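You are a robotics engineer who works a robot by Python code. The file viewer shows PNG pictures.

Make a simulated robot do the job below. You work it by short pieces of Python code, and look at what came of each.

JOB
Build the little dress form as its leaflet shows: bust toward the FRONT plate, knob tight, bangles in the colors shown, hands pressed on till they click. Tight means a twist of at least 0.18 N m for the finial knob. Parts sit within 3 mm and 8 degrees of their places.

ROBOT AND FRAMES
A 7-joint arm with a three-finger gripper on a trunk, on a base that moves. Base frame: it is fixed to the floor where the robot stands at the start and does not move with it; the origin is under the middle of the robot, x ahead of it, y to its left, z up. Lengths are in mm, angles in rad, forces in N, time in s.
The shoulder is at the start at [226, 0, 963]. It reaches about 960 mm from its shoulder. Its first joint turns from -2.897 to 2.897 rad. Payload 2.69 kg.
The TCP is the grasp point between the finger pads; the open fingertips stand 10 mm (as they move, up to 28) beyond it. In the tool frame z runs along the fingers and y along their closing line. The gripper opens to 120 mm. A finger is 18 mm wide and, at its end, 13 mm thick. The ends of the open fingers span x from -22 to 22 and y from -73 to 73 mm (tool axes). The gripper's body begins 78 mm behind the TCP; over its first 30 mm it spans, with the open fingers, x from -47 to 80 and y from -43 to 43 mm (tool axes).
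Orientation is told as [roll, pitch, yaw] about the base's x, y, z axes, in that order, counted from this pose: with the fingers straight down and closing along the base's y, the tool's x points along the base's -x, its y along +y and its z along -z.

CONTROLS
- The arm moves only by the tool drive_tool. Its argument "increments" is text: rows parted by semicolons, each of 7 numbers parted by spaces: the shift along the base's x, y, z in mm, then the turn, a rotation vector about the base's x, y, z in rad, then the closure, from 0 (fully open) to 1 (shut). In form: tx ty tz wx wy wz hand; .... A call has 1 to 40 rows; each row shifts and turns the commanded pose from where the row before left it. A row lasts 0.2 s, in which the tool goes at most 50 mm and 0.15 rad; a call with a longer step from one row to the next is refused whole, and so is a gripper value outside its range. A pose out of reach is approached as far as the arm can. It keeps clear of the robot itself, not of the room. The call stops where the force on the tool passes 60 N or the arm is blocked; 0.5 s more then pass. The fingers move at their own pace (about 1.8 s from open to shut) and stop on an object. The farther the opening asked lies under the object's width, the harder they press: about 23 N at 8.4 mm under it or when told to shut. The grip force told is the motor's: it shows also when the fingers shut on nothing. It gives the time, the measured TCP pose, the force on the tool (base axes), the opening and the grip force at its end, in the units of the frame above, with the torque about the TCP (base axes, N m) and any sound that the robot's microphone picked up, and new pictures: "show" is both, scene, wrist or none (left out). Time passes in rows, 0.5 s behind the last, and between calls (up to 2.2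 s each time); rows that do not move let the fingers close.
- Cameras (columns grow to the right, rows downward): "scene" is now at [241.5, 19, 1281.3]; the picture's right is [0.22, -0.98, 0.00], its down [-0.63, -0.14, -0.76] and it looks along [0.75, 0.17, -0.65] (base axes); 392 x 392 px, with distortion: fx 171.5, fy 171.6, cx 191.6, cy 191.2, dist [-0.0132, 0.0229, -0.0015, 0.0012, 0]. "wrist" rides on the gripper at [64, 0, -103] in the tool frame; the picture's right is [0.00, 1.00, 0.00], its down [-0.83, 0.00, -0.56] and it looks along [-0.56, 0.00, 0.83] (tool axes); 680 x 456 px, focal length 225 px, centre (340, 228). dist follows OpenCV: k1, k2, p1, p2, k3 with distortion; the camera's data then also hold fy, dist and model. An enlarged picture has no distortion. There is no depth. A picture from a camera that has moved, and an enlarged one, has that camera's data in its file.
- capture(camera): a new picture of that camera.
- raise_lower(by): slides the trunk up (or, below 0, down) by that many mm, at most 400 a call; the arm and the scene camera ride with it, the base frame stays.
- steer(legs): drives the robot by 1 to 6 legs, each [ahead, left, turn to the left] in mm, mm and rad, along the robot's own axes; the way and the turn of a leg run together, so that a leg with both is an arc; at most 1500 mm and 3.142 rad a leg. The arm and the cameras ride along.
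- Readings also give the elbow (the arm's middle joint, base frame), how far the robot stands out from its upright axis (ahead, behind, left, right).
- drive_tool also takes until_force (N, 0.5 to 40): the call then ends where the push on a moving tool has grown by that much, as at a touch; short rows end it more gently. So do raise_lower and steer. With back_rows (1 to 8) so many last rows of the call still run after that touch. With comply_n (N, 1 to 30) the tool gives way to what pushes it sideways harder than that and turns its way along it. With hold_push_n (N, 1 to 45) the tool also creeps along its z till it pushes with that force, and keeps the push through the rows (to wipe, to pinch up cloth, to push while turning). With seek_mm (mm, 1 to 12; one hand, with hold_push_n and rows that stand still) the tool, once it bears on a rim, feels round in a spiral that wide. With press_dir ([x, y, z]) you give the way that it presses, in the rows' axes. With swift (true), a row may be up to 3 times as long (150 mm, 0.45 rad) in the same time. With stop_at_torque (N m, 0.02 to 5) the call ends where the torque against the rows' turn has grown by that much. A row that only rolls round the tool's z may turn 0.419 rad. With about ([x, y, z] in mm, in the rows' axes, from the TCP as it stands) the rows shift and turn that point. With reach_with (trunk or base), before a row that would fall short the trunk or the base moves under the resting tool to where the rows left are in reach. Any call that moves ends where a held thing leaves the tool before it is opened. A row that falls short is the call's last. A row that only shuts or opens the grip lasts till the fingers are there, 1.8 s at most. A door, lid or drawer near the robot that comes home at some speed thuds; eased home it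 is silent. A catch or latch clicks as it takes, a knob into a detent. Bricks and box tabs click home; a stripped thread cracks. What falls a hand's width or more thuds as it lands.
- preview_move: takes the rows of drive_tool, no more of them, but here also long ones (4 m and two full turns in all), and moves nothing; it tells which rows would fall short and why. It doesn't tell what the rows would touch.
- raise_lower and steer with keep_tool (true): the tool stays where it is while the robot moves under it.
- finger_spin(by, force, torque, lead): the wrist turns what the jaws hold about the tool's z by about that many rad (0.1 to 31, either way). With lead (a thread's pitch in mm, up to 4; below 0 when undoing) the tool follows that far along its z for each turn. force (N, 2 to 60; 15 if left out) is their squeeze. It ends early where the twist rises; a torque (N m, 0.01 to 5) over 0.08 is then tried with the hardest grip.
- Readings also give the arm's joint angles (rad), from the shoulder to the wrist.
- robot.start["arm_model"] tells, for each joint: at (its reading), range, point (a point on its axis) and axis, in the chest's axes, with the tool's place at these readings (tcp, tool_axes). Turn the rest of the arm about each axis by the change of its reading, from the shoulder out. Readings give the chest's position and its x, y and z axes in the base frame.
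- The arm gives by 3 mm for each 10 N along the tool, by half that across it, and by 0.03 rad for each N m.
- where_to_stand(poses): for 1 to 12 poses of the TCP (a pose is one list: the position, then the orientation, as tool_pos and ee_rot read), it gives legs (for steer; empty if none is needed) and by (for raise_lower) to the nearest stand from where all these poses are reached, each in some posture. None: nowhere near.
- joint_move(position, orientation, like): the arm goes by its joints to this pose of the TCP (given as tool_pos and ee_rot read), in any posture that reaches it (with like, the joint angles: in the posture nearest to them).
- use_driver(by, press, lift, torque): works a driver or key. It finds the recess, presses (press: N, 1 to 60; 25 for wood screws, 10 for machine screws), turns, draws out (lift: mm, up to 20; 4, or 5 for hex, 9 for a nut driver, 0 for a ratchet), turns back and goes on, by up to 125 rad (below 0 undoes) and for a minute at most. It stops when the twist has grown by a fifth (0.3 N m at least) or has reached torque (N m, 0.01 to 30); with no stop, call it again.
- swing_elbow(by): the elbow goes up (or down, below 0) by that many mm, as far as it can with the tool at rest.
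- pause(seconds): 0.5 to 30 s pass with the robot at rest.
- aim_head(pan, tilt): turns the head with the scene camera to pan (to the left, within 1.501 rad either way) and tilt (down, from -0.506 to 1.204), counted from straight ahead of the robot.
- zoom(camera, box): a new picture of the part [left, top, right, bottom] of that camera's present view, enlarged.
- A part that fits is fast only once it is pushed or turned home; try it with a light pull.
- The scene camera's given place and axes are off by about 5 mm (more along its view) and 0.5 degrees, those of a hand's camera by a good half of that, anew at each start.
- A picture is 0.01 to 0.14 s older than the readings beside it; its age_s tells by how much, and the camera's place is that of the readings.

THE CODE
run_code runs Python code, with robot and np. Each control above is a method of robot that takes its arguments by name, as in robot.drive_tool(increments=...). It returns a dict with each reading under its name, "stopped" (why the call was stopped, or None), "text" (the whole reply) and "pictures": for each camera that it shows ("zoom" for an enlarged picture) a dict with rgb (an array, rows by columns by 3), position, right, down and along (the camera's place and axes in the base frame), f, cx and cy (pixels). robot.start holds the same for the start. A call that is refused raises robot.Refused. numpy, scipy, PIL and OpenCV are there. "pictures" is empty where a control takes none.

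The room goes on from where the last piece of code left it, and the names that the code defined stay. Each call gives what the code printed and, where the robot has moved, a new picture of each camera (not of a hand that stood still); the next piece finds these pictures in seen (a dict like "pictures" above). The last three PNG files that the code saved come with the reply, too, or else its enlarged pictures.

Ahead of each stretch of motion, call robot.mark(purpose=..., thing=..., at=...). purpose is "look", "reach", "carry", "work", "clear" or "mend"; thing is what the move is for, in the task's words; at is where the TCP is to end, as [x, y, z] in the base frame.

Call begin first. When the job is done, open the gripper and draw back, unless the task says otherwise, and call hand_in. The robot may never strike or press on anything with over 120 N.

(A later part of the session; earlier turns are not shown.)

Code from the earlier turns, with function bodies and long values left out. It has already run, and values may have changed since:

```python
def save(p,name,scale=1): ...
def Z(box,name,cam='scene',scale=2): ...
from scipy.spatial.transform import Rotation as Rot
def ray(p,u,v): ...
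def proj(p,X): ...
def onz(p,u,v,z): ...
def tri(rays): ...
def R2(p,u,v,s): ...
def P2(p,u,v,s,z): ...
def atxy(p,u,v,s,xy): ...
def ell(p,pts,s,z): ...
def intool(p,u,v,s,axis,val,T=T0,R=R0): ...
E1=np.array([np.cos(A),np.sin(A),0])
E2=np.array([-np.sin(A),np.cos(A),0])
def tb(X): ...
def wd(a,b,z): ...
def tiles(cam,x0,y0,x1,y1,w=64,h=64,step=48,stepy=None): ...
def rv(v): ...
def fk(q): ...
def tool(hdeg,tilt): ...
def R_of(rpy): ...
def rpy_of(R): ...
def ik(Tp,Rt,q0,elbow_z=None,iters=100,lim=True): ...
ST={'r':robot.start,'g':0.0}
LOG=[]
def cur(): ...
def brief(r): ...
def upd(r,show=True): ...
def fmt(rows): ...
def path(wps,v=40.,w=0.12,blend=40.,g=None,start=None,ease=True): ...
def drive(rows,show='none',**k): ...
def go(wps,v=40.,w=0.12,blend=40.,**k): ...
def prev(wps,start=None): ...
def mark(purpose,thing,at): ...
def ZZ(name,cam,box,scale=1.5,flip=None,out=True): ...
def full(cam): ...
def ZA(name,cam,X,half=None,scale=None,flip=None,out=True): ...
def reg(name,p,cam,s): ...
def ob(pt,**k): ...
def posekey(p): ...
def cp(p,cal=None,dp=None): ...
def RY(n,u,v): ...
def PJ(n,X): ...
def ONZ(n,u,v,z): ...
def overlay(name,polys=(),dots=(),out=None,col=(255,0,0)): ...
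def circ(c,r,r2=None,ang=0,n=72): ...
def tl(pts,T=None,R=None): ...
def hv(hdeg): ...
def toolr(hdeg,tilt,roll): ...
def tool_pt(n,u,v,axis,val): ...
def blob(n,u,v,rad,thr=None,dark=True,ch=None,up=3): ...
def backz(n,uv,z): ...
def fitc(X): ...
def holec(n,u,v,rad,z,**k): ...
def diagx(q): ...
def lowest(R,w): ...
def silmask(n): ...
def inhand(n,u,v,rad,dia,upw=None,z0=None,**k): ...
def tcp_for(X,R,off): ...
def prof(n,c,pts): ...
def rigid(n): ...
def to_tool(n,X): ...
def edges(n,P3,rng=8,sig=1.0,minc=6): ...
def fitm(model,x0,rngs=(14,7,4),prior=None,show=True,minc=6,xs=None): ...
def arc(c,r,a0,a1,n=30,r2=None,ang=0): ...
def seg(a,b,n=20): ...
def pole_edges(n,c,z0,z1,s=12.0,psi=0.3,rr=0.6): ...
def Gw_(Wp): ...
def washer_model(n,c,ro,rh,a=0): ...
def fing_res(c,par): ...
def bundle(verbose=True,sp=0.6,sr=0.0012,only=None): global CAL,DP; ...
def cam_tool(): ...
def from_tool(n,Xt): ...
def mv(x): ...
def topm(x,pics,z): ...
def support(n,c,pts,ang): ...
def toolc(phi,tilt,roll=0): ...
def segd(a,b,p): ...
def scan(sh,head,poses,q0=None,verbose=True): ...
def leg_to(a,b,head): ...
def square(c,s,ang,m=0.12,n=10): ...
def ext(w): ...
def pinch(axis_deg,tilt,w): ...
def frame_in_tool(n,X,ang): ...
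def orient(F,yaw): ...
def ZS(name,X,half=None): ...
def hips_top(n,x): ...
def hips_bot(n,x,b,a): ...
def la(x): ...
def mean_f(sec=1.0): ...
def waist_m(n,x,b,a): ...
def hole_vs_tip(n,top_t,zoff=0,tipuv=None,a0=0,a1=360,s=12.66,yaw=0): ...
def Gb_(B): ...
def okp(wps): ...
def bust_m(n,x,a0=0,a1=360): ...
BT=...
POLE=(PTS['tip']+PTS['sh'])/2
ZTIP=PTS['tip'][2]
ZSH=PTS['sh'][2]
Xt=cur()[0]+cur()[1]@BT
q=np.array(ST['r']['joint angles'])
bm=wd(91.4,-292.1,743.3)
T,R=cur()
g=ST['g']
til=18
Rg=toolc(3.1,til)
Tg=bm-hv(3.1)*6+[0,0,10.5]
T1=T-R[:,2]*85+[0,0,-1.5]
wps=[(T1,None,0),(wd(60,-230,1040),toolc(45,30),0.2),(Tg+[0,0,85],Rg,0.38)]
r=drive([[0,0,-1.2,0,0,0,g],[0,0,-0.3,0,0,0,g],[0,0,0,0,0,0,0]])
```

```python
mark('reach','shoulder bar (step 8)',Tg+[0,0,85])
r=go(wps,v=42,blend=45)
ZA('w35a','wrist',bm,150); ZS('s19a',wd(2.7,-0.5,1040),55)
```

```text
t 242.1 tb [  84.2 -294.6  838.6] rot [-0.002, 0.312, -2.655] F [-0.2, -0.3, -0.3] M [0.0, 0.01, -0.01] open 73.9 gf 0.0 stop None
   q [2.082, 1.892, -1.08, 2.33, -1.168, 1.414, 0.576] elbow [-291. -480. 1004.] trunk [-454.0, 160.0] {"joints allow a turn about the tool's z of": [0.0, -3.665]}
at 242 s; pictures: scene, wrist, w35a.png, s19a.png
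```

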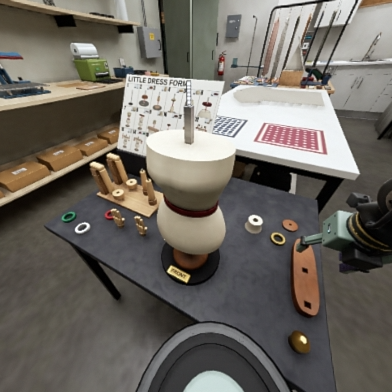

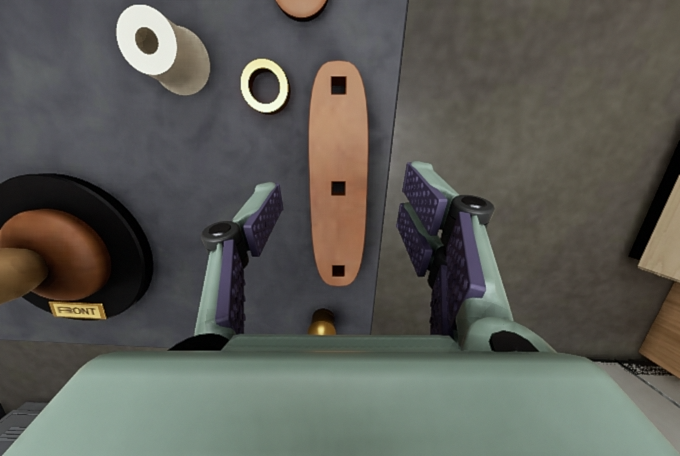

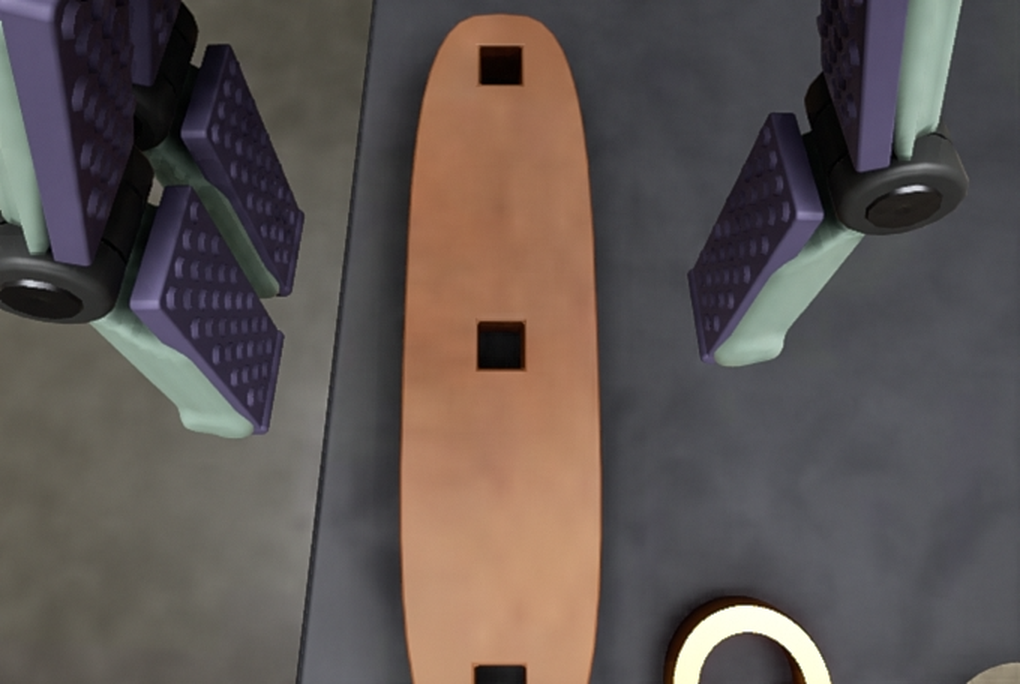

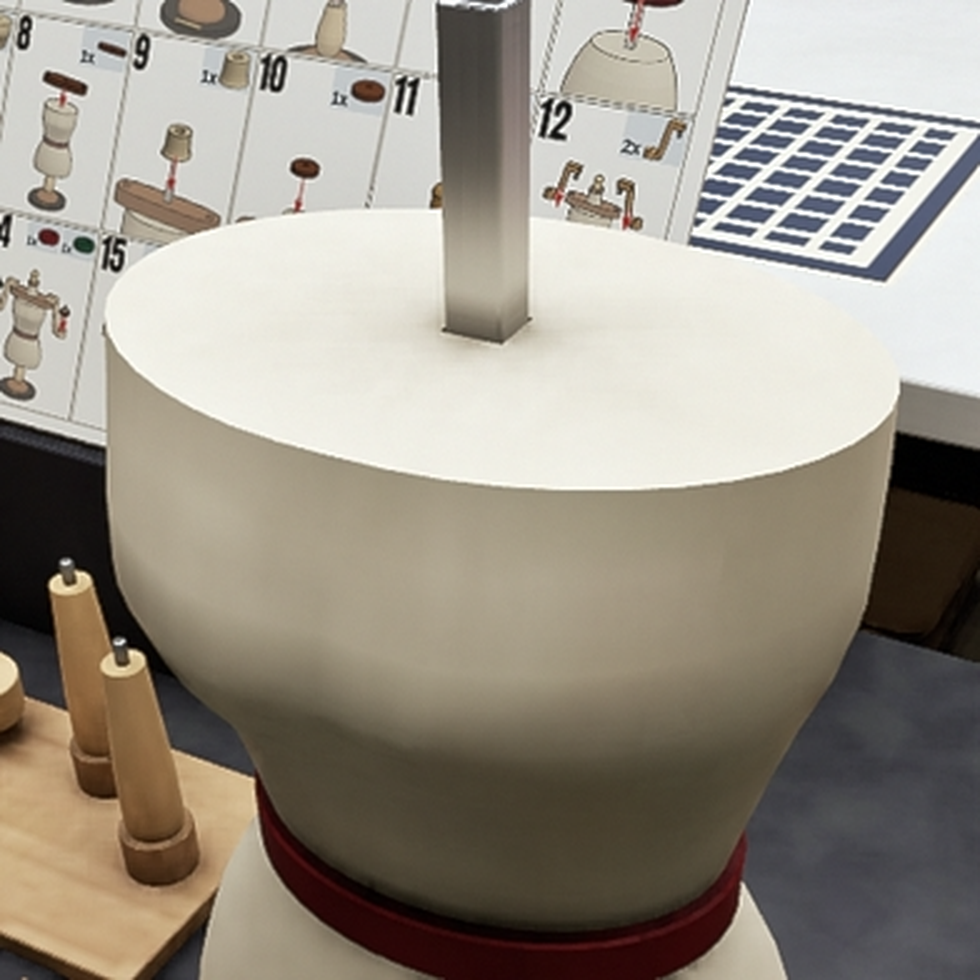

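```python
def bar_m(n,x,ks=(-1,0,1),L=85.0,s=13.0):
    c=wd(*x[:3]); return [(n,P) for k in ks for P in square(c+hv(x[3])*L*k,s,x[3])]
ZA('w35b','wrist',wd(110,-292,743),200,flip=False)
xb=fitm(lambda x:bar_m('w35b',x,s=x[4]),[91.4,-292.1,743.3,3.1,13],rngs=(8,5,3))
ZA('w35c','wrist',wd(194.5,-142.4,745),75,flip=False)
ZA('w35d','wrist',wd(175.9,-221.7,730),57,flip=False)
n='w35a'
xw=fitm(lambda x:[(n,seg(wd(*xb[:3])+hv(xb[3]+90)*(x[0]+s*x[1]/2)-hv(xb[3])*15,wd(*xb[:3])+hv(xb[3]+90)*(x[0]+s*x[1]/2)+hv(xb[3])*15)) for s in (1,-1)],[0,50],rngs=(14,6,3),show=False)
```

```text
fit [  90.18 -293.75  742.66    3.02   13.12] sd [0.05 0.06 0.16 0.05 0.07] med res 0.29 n 120
fit [-0.06 53.12] sd [0.04 0.09] med res 0.03 n 40
at 242 s; pictures: w35b.png, w35c.png, w35d.png
```

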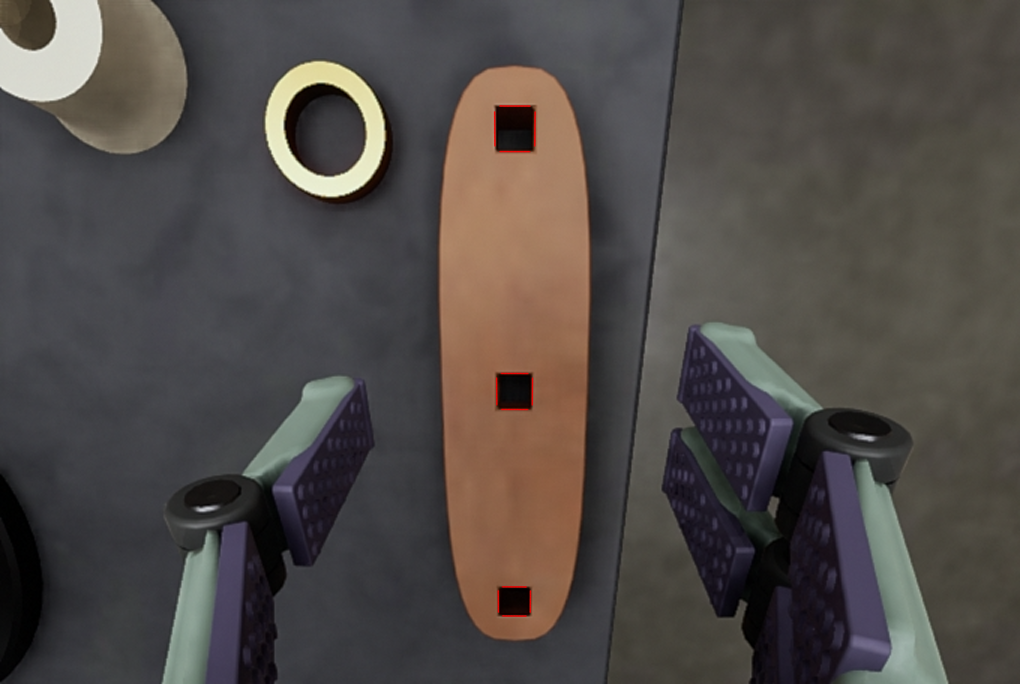

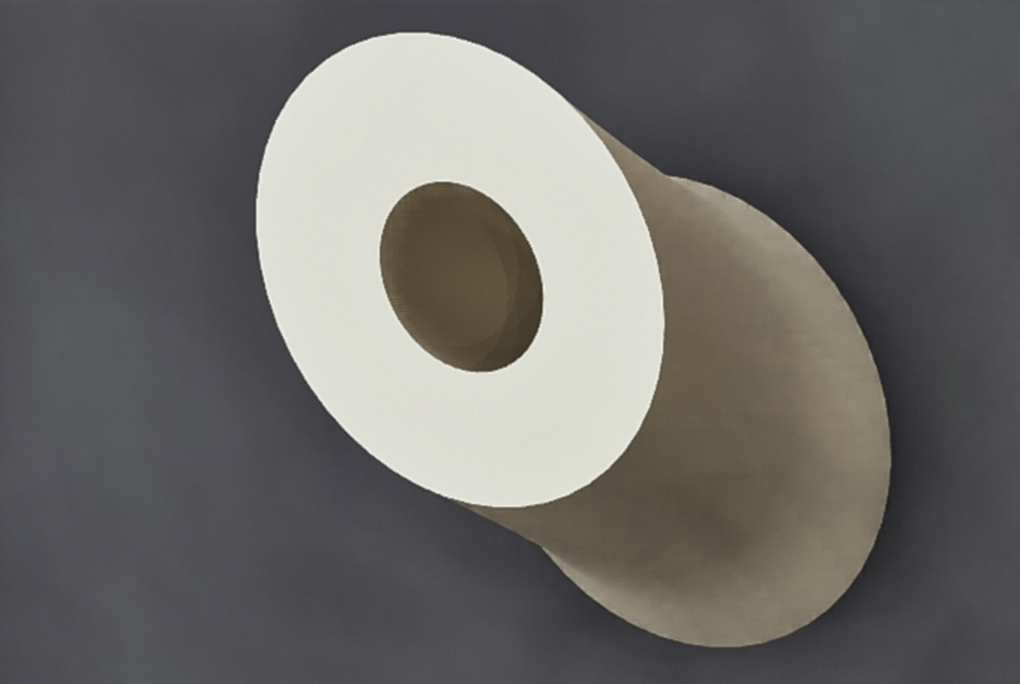

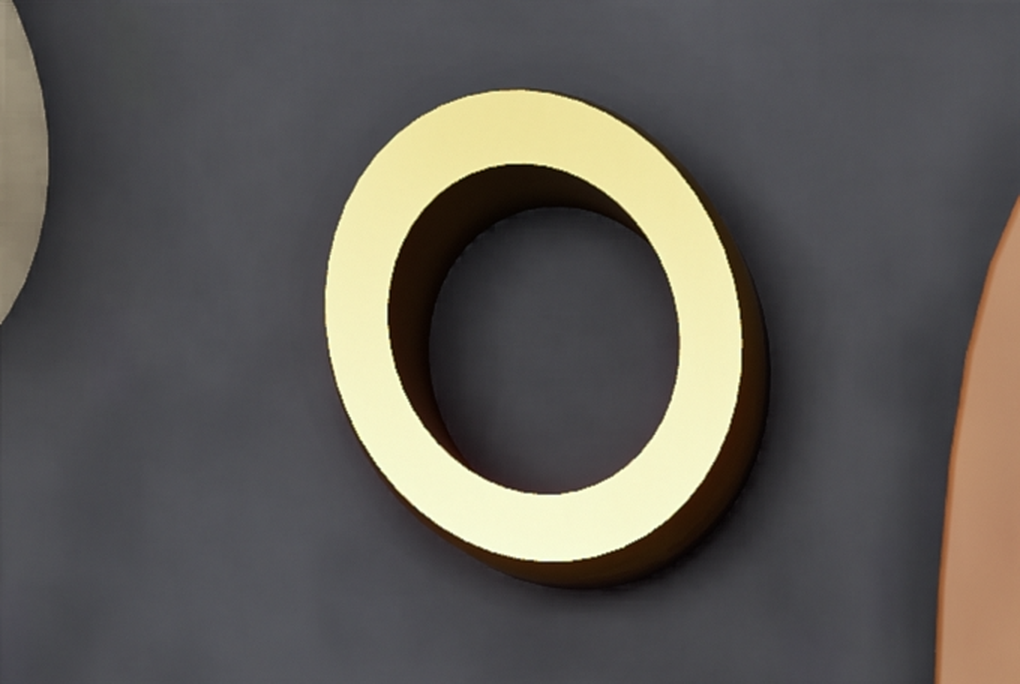

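```python
bm=wd(*xb[:3]); Rg=toolc(3.0,til); Tg=wd(90.3,-293.6,754.0)-hv(3)*6
print(Tg[2]+lowest(Rg,53))
mark('reach','shoulder bar (step 8)',Tg)
r=go([(Tg,Rg,0.42)],v=30)
r=drive([[0,0,0,0,0,0,0.68]])
ZA('w36a','wrist',bm,220,flip=False)
xb2=fitm(lambda x:bar_m('w36a',x,s=x[4]),list(xb),rngs=(12,6,3))
```

```text
721.7034275748395
t 243.5 tb [  83.2 -293.1  754.7] rot [-0.001, 0.312, -2.653] F [-0.6, 0.0, 0.5] M [-0.02, -0.01, 0.03] open 70.4 gf 0.0 stop None
   q [2.08, 1.824, -1.297, 2.447, -1.384, 1.29, 0.634] elbow [-293. -493.  976.] trunk [-454.0, 160.0] {"joints allow a turn about the tool's z of": [0.524, -3.665]}
t 244.5 tb [  83.3 -293.   754.8] rot [-0.002, 0.312, -2.653] F [0.0, 0.3, 1.0] M [0.01, 0.01, 0.02] open 54.2 gf 22.9 stop None
   q [2.082, 1.822, -1.297, 2.447, -1.382, 1.29, 0.632] elbow [-293. -493.  976.] trunk [-454.0, 160.0] {'mean force': [-0.08, 0.31, 0.32], "joints allow a turn about the tool's z of": [0.524, -3.665]}
fit [  92.21 -295.13  743.16    3.39   13.29] sd [0.08 0.07 0.21 0.07 0.07] med res 0.3 n 80
at 245 s; pictures: scene, wrist, w36a.png
```

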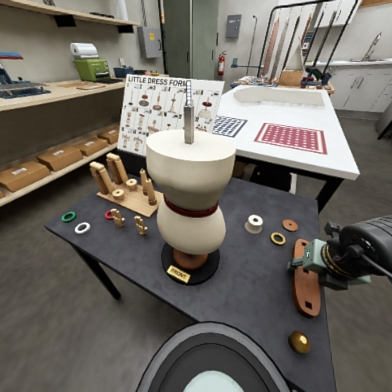

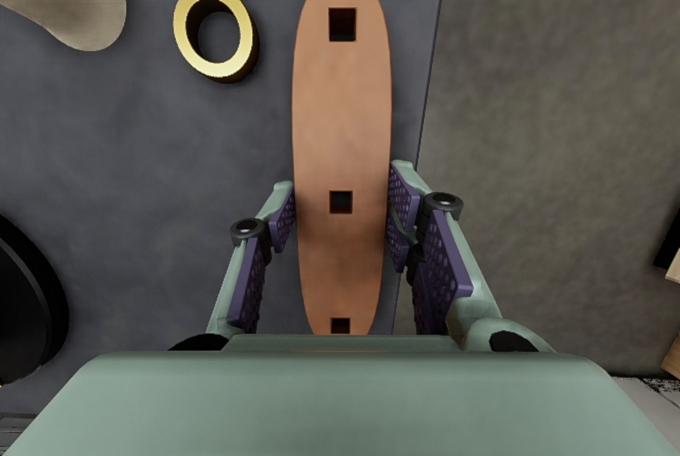

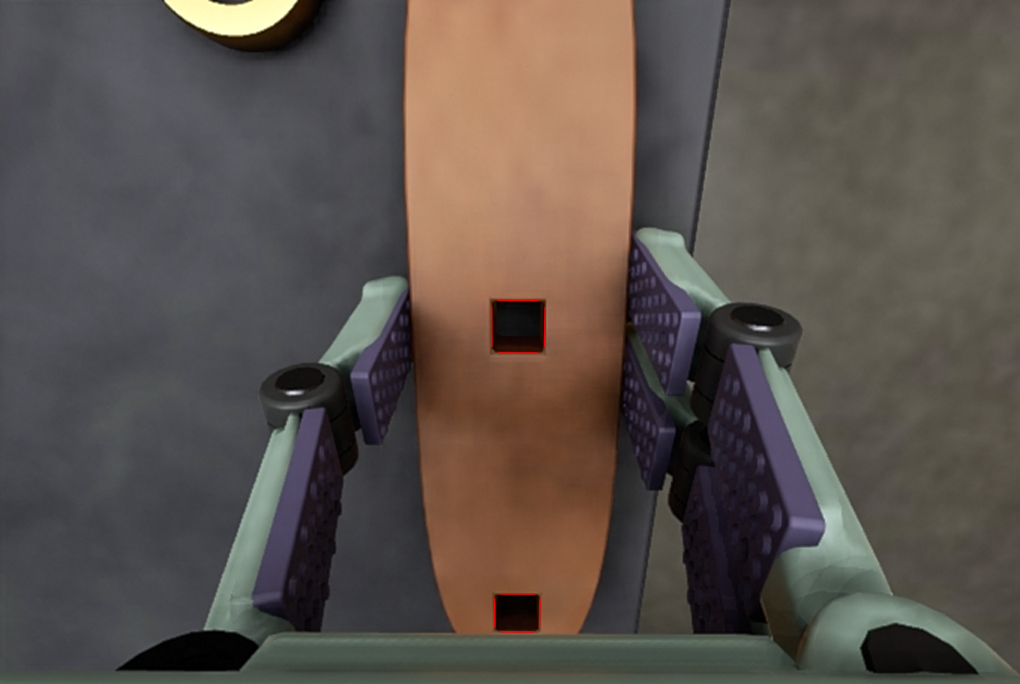

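```python
ZZ('w36b','wrist',[170,0,680-170,340*456/680+110],flip=False,out=False)
xb2=fitm(lambda x:bar_m('w36b',x,ks=(0,1),s=x[4])+bar_m('w36a',x,ks=(-1,),s=x[4]),list(xb2),rngs=(12,6,3),show=False)
BRT,BRF=frame_in_tool('w36b',wd(*xb2[:3]),xb2[3]); print(BRT,BRF)
mark('carry','shoulder bar (step 8)',wd(2.7,-6.5,1104))
r=upd(robot.raise_lower(by=155))
ZZ('w37a','wrist',[170,0,680-170,340*456/680+110],flip=False,out=False)
def held_bar(n,x,s=13.25):
    F=rv(x[3:6])@BRF; c=BRT+x[:3]; out=[]
    for k in (-1,0,1):
        cc=c+F[:,0]*85*k; u,v=F[:,0],F[:,1]
        for a,b in ((u,v),(v,-u),(-u,-v),(-v,u)):
            if k==-1 and a@u<-0.5: continue
            out.append((n,seg(from_tool(n,cc+a*s/2-b*s*.38),from_tool(n,cc+a*s/2+b*s*.38),10)))
    return out
xh=fitm(lambda x:held_bar('w37a',x),np.zeros(6),rngs=(10,5,3),xs=[1,1,1,.01,.01,.01],prior=lambda x:x[3:]/0.01)
print(xh.round(4))
```

```text
fit [  92.28 -295.26  743.26    3.26   13.25] sd [0.04 0.04 0.08 0.03 0.06] med res 0.33 n 120
[ 1.897  0.165 13.265] [[ 0.951  0.005  0.308]
 [ 0.006 -1.    -0.001]
 [ 0.308  0.002 -0.951]]
t 247.1 tb [  84.3 -293.5  909.9] rot [-0.001, 0.312, -2.653] F [-0.3, 0.5, -0.8] M [-0.02, -0.01, -0.02] open 54.2 gf 22.9 stop None
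   q [2.082, 1.826, -1.297, 2.447, -1.382, 1.288, 0.634] elbow [-293. -492. 1131.] trunk [-609.0, 5.0] {}
fit [ 0.1  -0.03 -0.04  0.   -0.    0.  ] sd [0.11 0.05 0.11 0.01 0.   0.  ] med res 0.41 n 113
[ 0.103 -0.027 -0.039  0.001 -0.004  0.001]
at 247 s; pictures: scene, wrist, w37a.png
```

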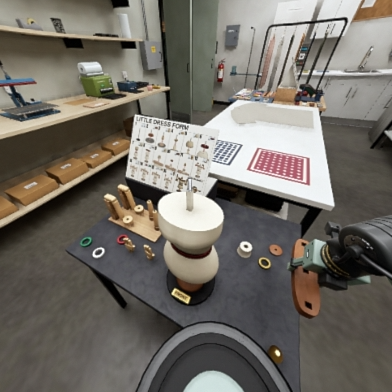

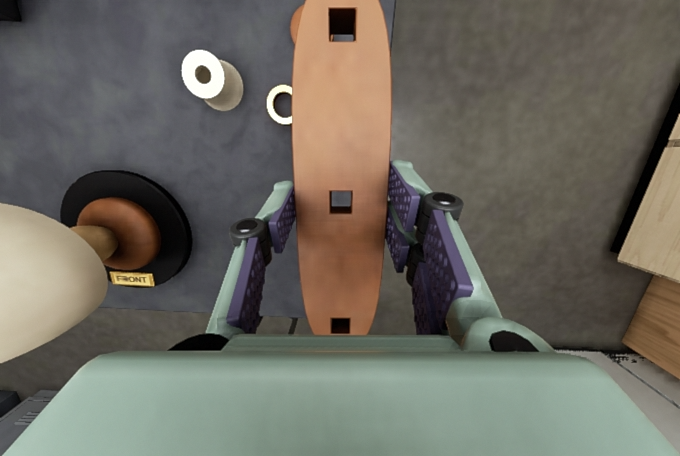

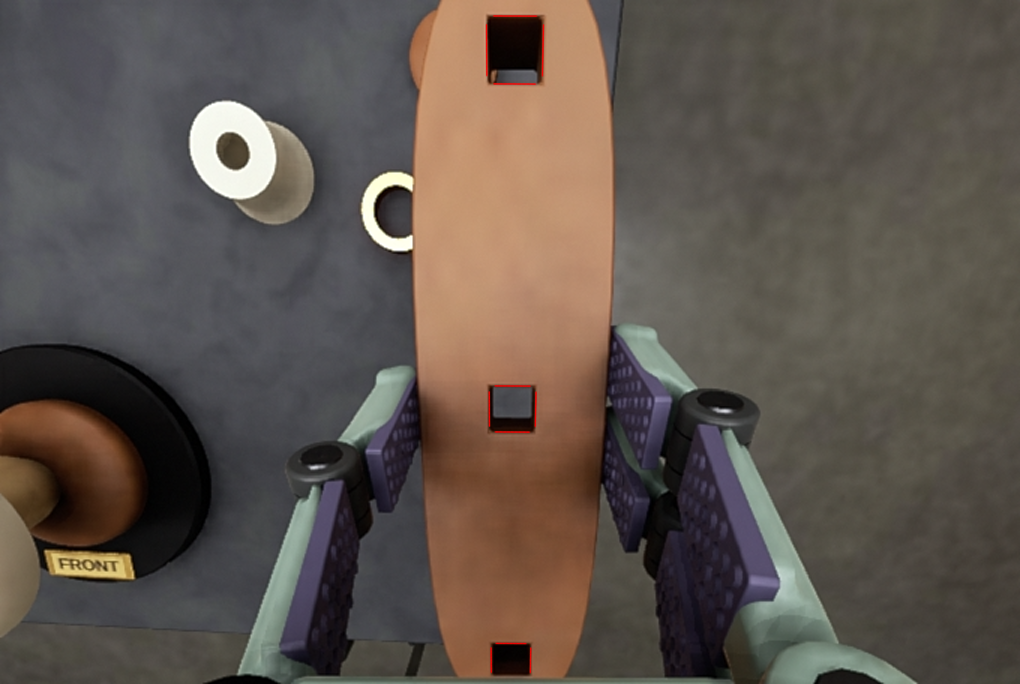

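```python
BRT=BRT+xh[:3]; BRF=rv(xh[3:])@BRF
Rp=orient(BRF,90); Th=tcp_for(wd(2.7,-0.55,ZTIP+23+6),Rp,BRT); print(tb(Th),rpy_of(Rp))
wps=[(wd(45,-200,Th[2]+8),orient(BRF,62)),(Th+[0,0,6]-E2*30,Rp),(Th,Rp)]
okp(wps+[(Th-[0,0,95],Rp)])
r=go(wps,v=40,blend=50)
ZA('w38a','wrist',from_tool('w37a',BRT)*0+cur()[0]+cur()[1]@BRT,57,flip=False)
ZS('s20a',wd(2.7,-0.5,1160),35)
print('by TCP',tb(cur()[0]+cur()[1]@BRT).round(1),'cam',tb(from_tool('w38a',BRT)).round(1))
```

```text
[   2.597   -6.575 1198.807] [ 0.     0.317 -1.129]
every row is in reach
t 250.7 tb [   1.4   -6.9 1199.6] rot [0.003, 0.32, -1.13] F [-1.0, 1.0, -1.5] M [-0.02, -0.01, 0.01] open 54.2 gf 23.1 stop None
   q [1.203, 2.065, -0.663, 1.941, -0.639, 1.749, -0.073] elbow [ -45. -380. 1227.] trunk [-609.0, 5.0] {"joints allow a turn about the tool's z of": [0.0, -3.142]}
by TCP [   1.5   -0.9 1187.7] cam [   2.7   -1.6 1187. ]
at 251 s; pictures: scene, wrist, w38a.png, s20a.png
```

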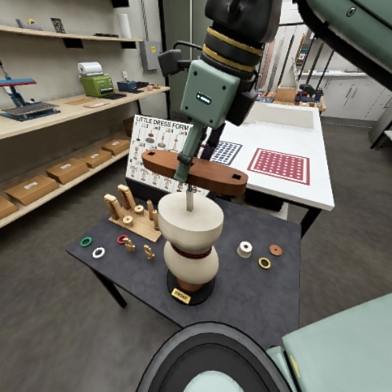

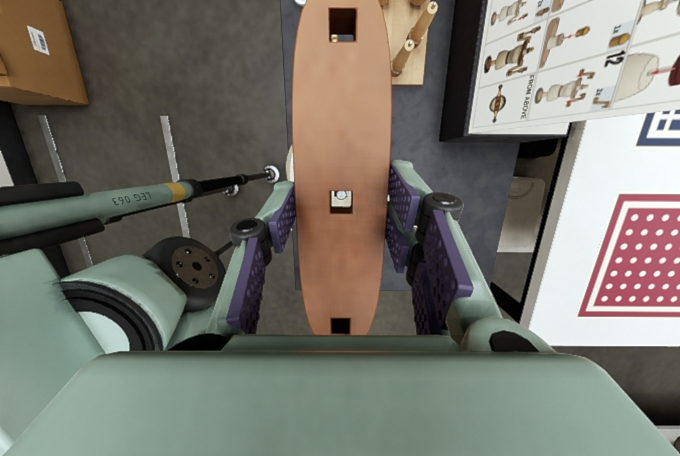

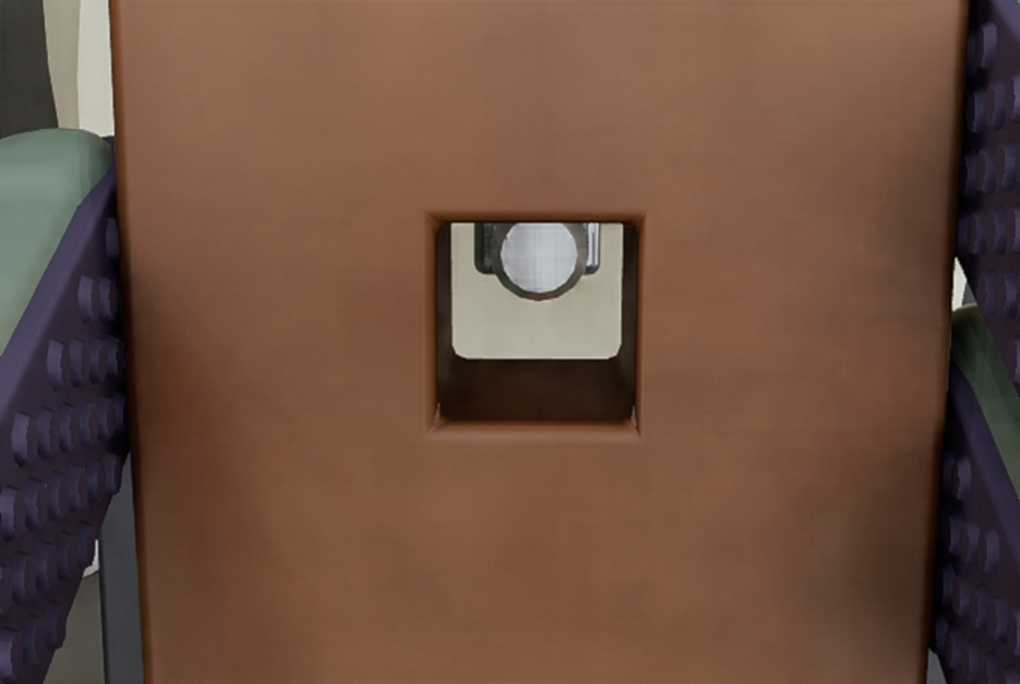

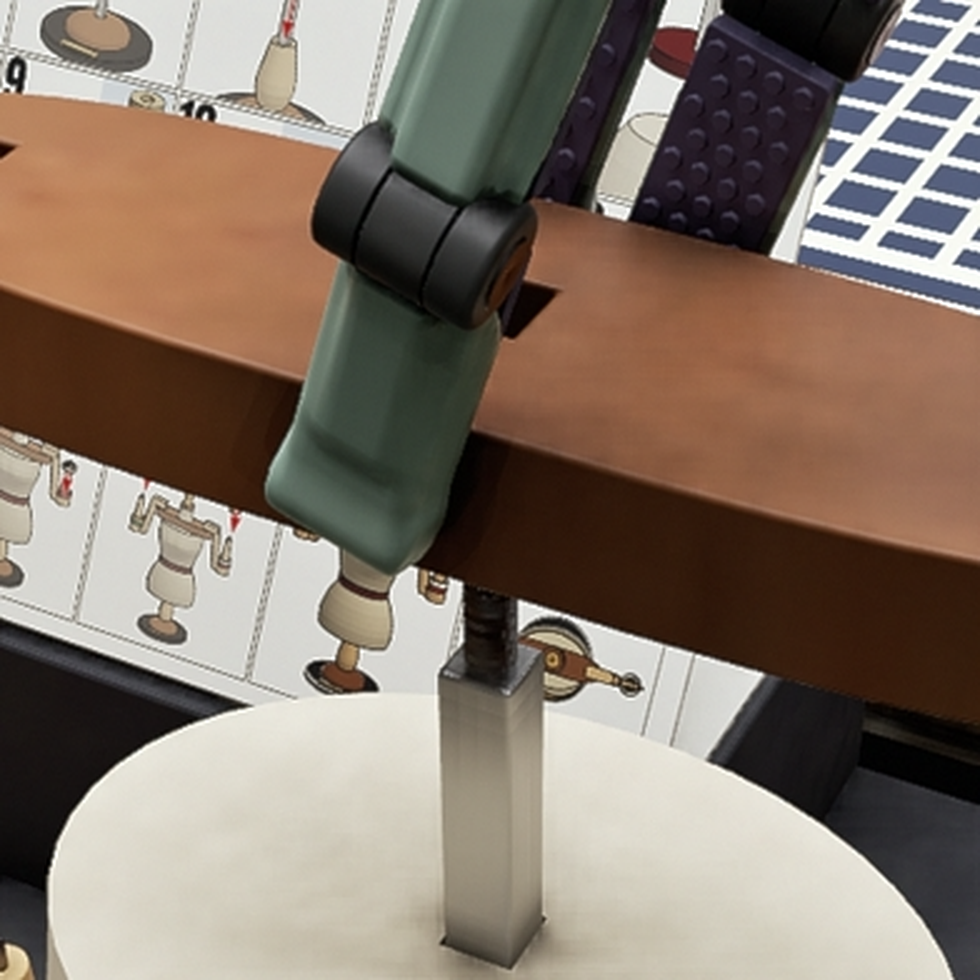

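```python
d,xs_,xt_=hole_vs_tip('w38a',BRT,tipuv=(538,255),a0=130,a1=410,s=12.9,yaw=0)
Xt=from_tool('w38a',BRT)
overlay('w38a',square(wd(xs_[0],xs_[1],Xt[2]),xs_[2],xs_[3],m=0)+square(wd(xs_[0],xs_[1],Xt[2]-22.5),xs_[2],xs_[3],m=0)+[circ(wd(xt_[0],xt_[1],ZTIP),xt_[2])]+square(wd(xt_[0],xt_[1],ZSH),11.9,0,m=0))
```

```text
fit [ 2.69 -1.87 13.18  0.04] sd [0.02 0.02 0.03 0.25] med res 0.36 n 38
fit [ 3.   -1.03  2.99] sd [0.02 0.02 0.01] med res 0.03 n 40
hole - tip [-0.302 -0.837] top z 1187.0
at 251 s; pictures: w38a.png
```

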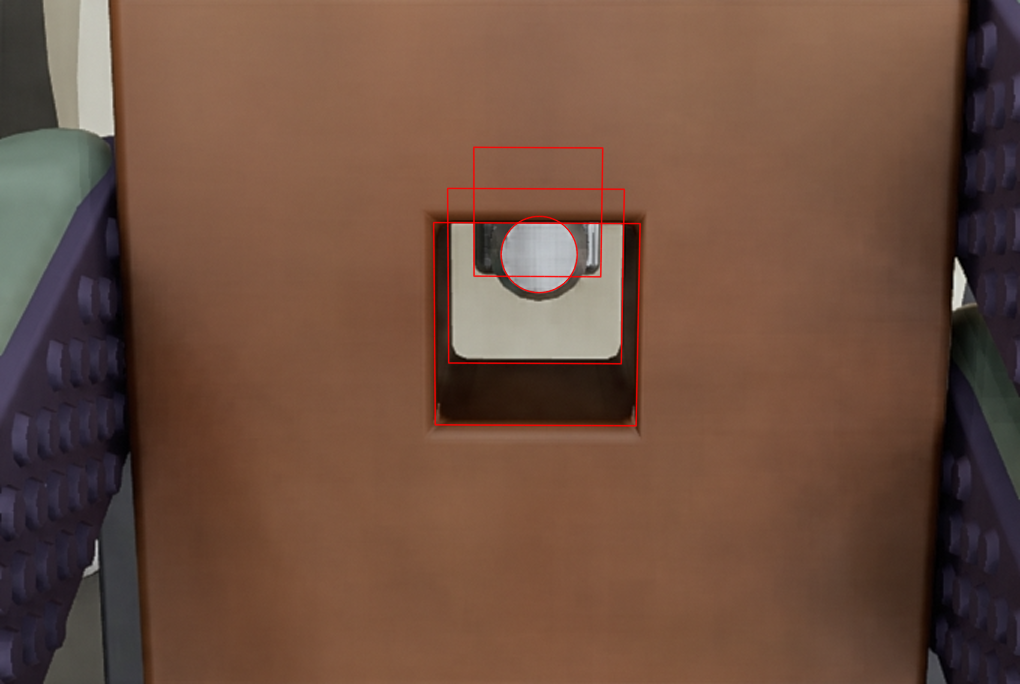

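```python
T,R=cur(); g=ST['g']; dd=-(E1*d[0]+E2*d[1]); dr=Rot.from_matrix(Rp@R.T).as_rotvec()
rows=[list(dd*0.5+[0,0,-3])+list(dr*0.5)+[g],list(dd*0.5+[0,0,-5])+list(dr*0.5)+[g]]+[[0,0,-z,0,0,0,g] for z in (5,5,5,5,3.5,2)]
r=drive(rows,until_force=3)
ZA('w39a','wrist',cur()[0]+cur()[1]@BRT,57,flip=False)
d,xs_,xt_=hole_vs_tip('w39a',BRT,a0=0,a1=360,s=13.1,yaw=0)
Xt=from_tool('w39a',BRT)
overlay('w39a',square(wd(xs_[0],xs_[1],Xt[2]),xs_[2],xs_[3],m=0)+square(wd(xs_[0],xs_[1],Xt[2]-22.5),xs_[2],xs_[3],m=0)+[circ(wd(xt_[0],xt_[1],ZTIP),xt_[2])]+square(wd(xt_[0],xt_[1],ZSH),11.9,0,m=0))
```

```text
t 252.7 tb [   3.1   -7.3 1166. ] rot [0.001, 0.319, -1.124] F [0.9, 0.0, -1.8] M [-0.02, 0.03, 0.02] open 54.2 gf 23.2 stop None
   q [1.215, 2.011, -0.693, 2.035, -0.674, 1.7, -0.07] elbow [ -42. -391. 1210.] trunk [-609.0, 5.0] {"joints allow a turn about the tool's z of": [0.175, -3.142]}
fit [ 3.69 -1.87 13.2   0.33] sd [0.02 0.02 0.03 0.25] med res 0.22 n 35
fit [ 2.85 -0.58  3.01] sd [0.02 0.02 0.01] med res 0.27 n 40
hole - tip [ 0.843 -1.293] top z 1155.1
at 253 s; pictures: scene, wrist, w39a.png
```

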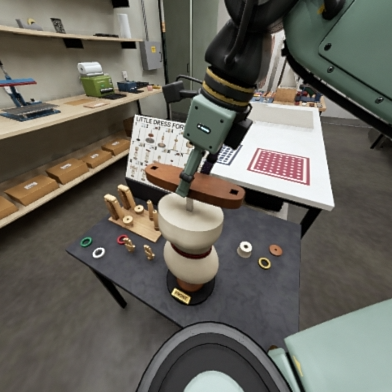

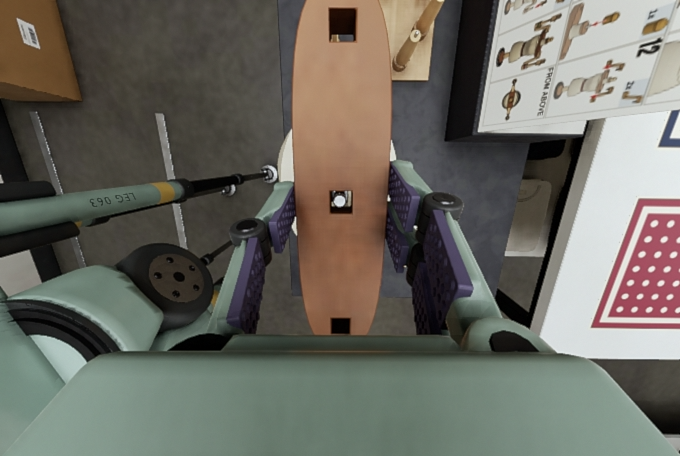

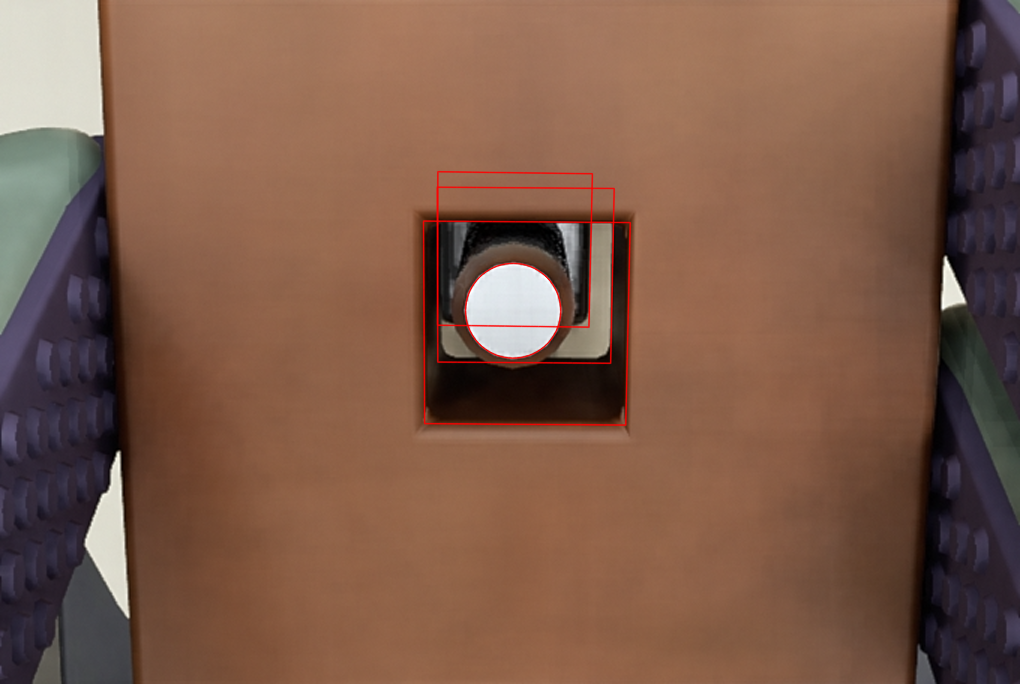

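```python
T,R=cur(); g=ST['g']; dd=-(E1*d[0]+E2*d[1])
rows=[list(dd+[0,0,-1.0])+[0,0,0,g]]+[[0,0,-z,0,0,0,g] for z in (1.2,1.5,1.5,1.5,1.5,2,2.5)]
r=drive(rows,until_force=2.5)
F,M=mean_f(0.5) if r['stopped'] else (np.array(r['force']),None)
ZA('w40a','wrist',cur()[0]+cur()[1]@BRT,57,flip=False)
d,xs_,xt_=hole_vs_tip('w40a',BRT,a0=0,a1=360,s=13.1,yaw=0)
```

```text
t 254.3 tb [   2.2   -4.7 1161.5] rot [0.001, 0.317, -1.123] F [-0.1, 0.3, -0.3] M [-0.04, -0.04, -0.03] open 54.2 gf 23.1 stop stopped in row 5: the force on the tool changed by as much as was asked; the commanded pose now lies on the row's line, as far along as the tool got
   q [1.213, 2.007, -0.696, 2.047, -0.677, 1.691, -0.065] elbow [ -40. -393. 1206.] trunk [-609.0, 5.0] {"joints allow a turn about the tool's z of": [0.175, -3.142], 'stopped in row 5': "the force on the tool changed by as much as was asked; the commanded pose now lies on the row's line, as far along as the tool got"}
F [ 0.09 -0.43 -0.4 ] M [-0.018 -0.014  0.03 ] tb [   2.2   -4.7 1161.5] [0.001, 0.317, -1.123] ['mean force']
fit [ 2.87  1.4  13.2   0.64] sd [0.02 0.02 0.03 0.23] med res 0.17 n 35
fit [2.74 0.03 3.02] sd [0.03 0.05 0.03] med res 0.7 n 17
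hole - tip [0.124 1.371] top z 1150.4
at 255 s; pictures: scene, wrist, w40a.png
```

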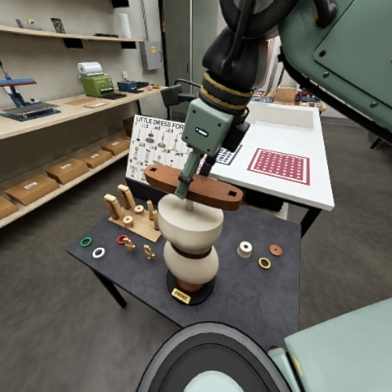

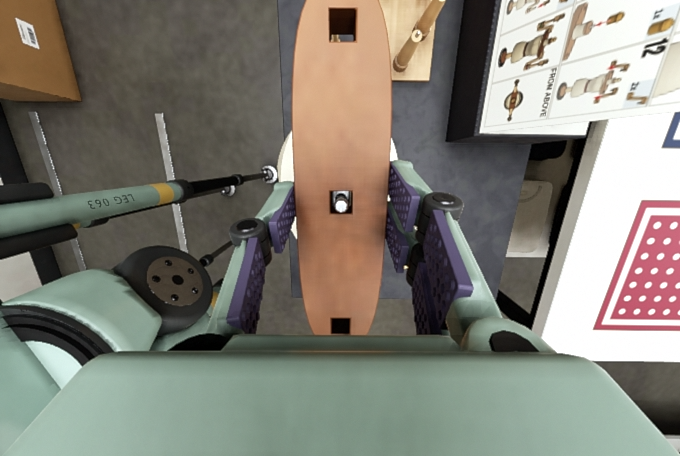

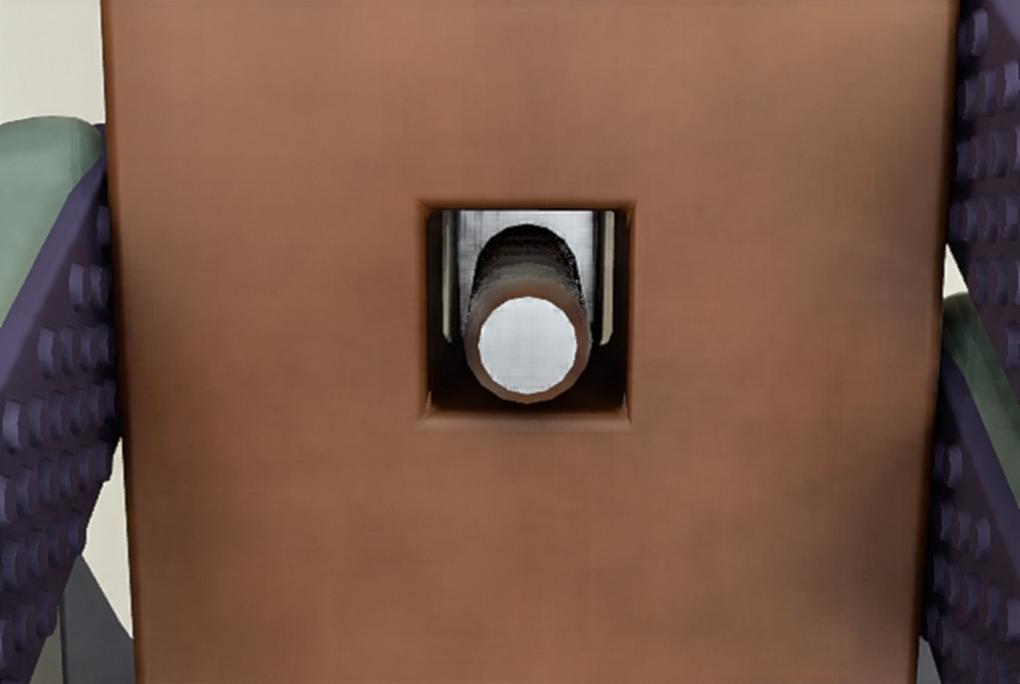

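```python
g=ST['g']
rows=[list(-E2*0.7+[0,0,0.2])+[0,0,0,g],list(-E2*0.5-E1*0.1+[0,0,-0.2])+[0,0,0,g]]+[[0,0,-z,0,0,0,g] for z in (0.8,1.2,1.5,2,2.5)]
r=drive(rows,until_force=3.5)
F,M=mean_f(0.5) if r['stopped'] else (np.array(r['force']),None)
ZA('w41a','wrist',cur()[0]+cur()[1]@BRT,57,flip=False)
t=tb(PJ('w41a',POLE)[0].tolist()+[0]) if False else None
d,xs_,xt_=hole_vs_tip('w41a',BRT,a0=0,a1=360,s=13.1,yaw=0)
```

```text
t 256.6 tb [   2.    -7.1 1154.8] rot [0.0, 0.319, -1.123] F [-0.8, 0.5, 0.0] M [-0.02, 0.0, 0.0] open 54.2 gf 23.1 stop None
   q [1.218, 1.993, -0.702, 2.068, -0.684, 1.681, -0.063] elbow [ -40. -396. 1203.] trunk [-609.0, 5.0] {"joints allow a turn about the tool's z of": [0.175, -3.142]}
fit [ 2.39 -1.   13.5   0.75] sd [0.02 0.02 0.03 0.25] med res 0.34 n 39
fit [ 2.48 -0.33  2.99] sd [0.01 0.01 0.01] med res 0.22 n 40
hole - tip [-0.087 -0.671] top z 1143.0
at 257 s; pictures: scene, wrist, w41a.png
```

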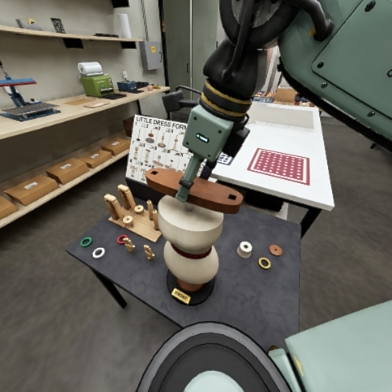

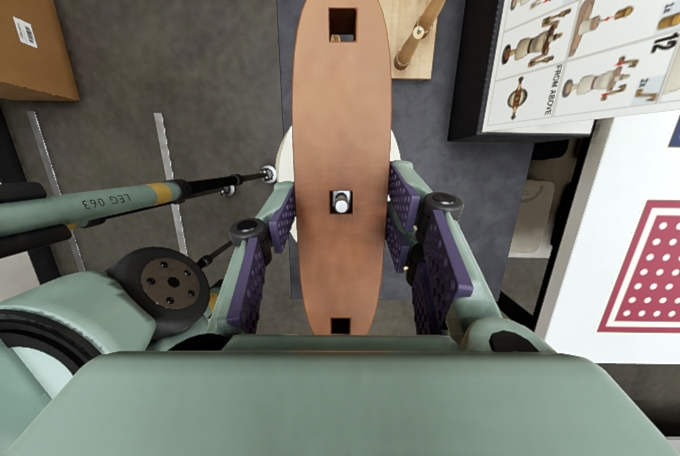

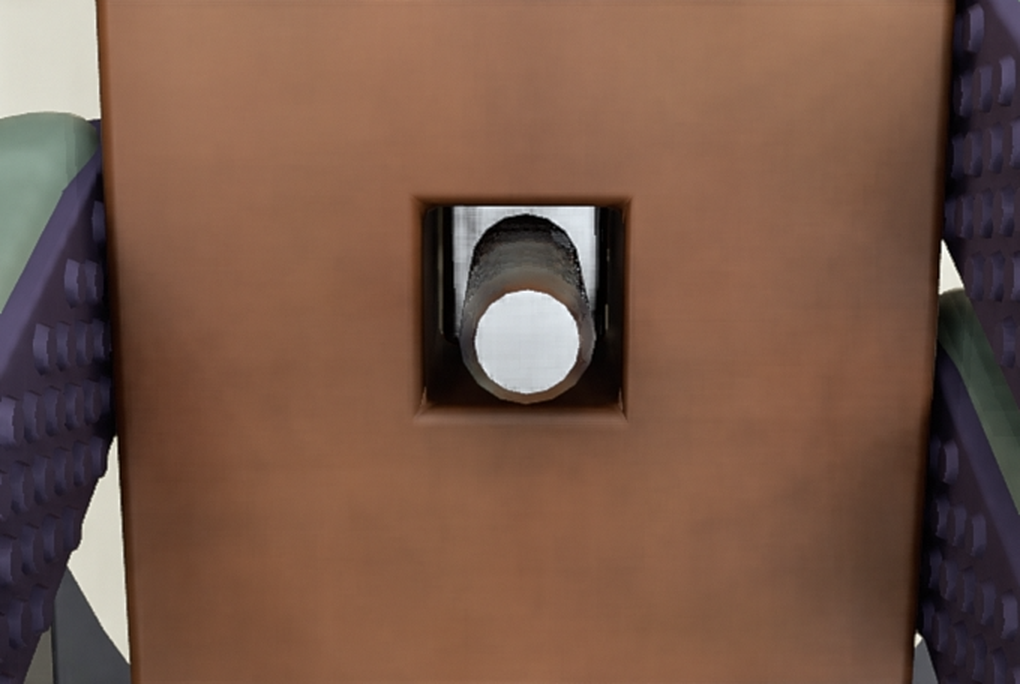

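```python
r=upd(robot.raise_lower(by=-54,until_force=5))
F,M=mean_f(0.5)
print('bar top by TCP',tb(cur()[0]+cur()[1]@BRT).round(1))
ZS('s21a',wd(2.7,-0.5,1090),60)
n='w35c'
xn=fitm(lambda x:[(n,circ(wd(x[0],x[1],755.7),x[2])),(n,circ(wd(x[0],x[1],755.7),x[3]))],[*tb(ONZ(n,461,276,755.7))[:2],21.5,8.8],rngs=(25,10,4),show=False)
xn2=fitm(lambda x:[(n,arc(wd(xn[0],xn[1],x[0]),x[1],170,330,40))],[721,23],rngs=(25,10,4),show=False)
overlay(n,[circ(wd(xn[0],xn[1],755.7),xn[2]),circ(wd(xn[0],xn[1],755.7),xn[3]),circ(wd(xn[0],xn[1],xn2[0]),xn2[1])])
```

```text
t 260.2 tb [   2.    -6.6 1106.3] rot [0.0, 0.319, -1.123] F [-0.2, 0.8, 1.0] M [-0.03, 0.06, -0.02] open 54.2 gf 22.7 stop the force on the tool changed by as much as was asked; the commanded pose is now the measured one
   q [1.22, 1.995, -0.703, 2.068, -0.684, 1.679, -0.065] elbow [ -41. -390. 1158.] trunk [-561.0, 53.0] {}
F [0.04 0.61 0.43] M [ 0.013  0.027 -0.04 ] tb [   2.1   -6.6 1106.3] [0.0, 0.319, -1.123] ['mean force']
bar top by TCP [   2.2   -0.6 1094.4]
fit [ 192.76 -144.75   21.92    8.79] sd [0.01 0.01 0.01 0.01] med res 0.18 n 146
numpy/_core/fromnumeric.py:3860: RuntimeWarning: Mean of empty slice.
  return _methods._mean(a, axis=axis, dtype=dtype,
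numpy/_core/_methods.py:144: RuntimeWarning: invalid value encountered in scalar divide
  ret = ret.dtype.type(ret / rcount)
fit [721.  23.] sd [0. 0.] med res nan n 0
at 261 s; pictures: scene, wrist, s21a.png, w35c.png
```

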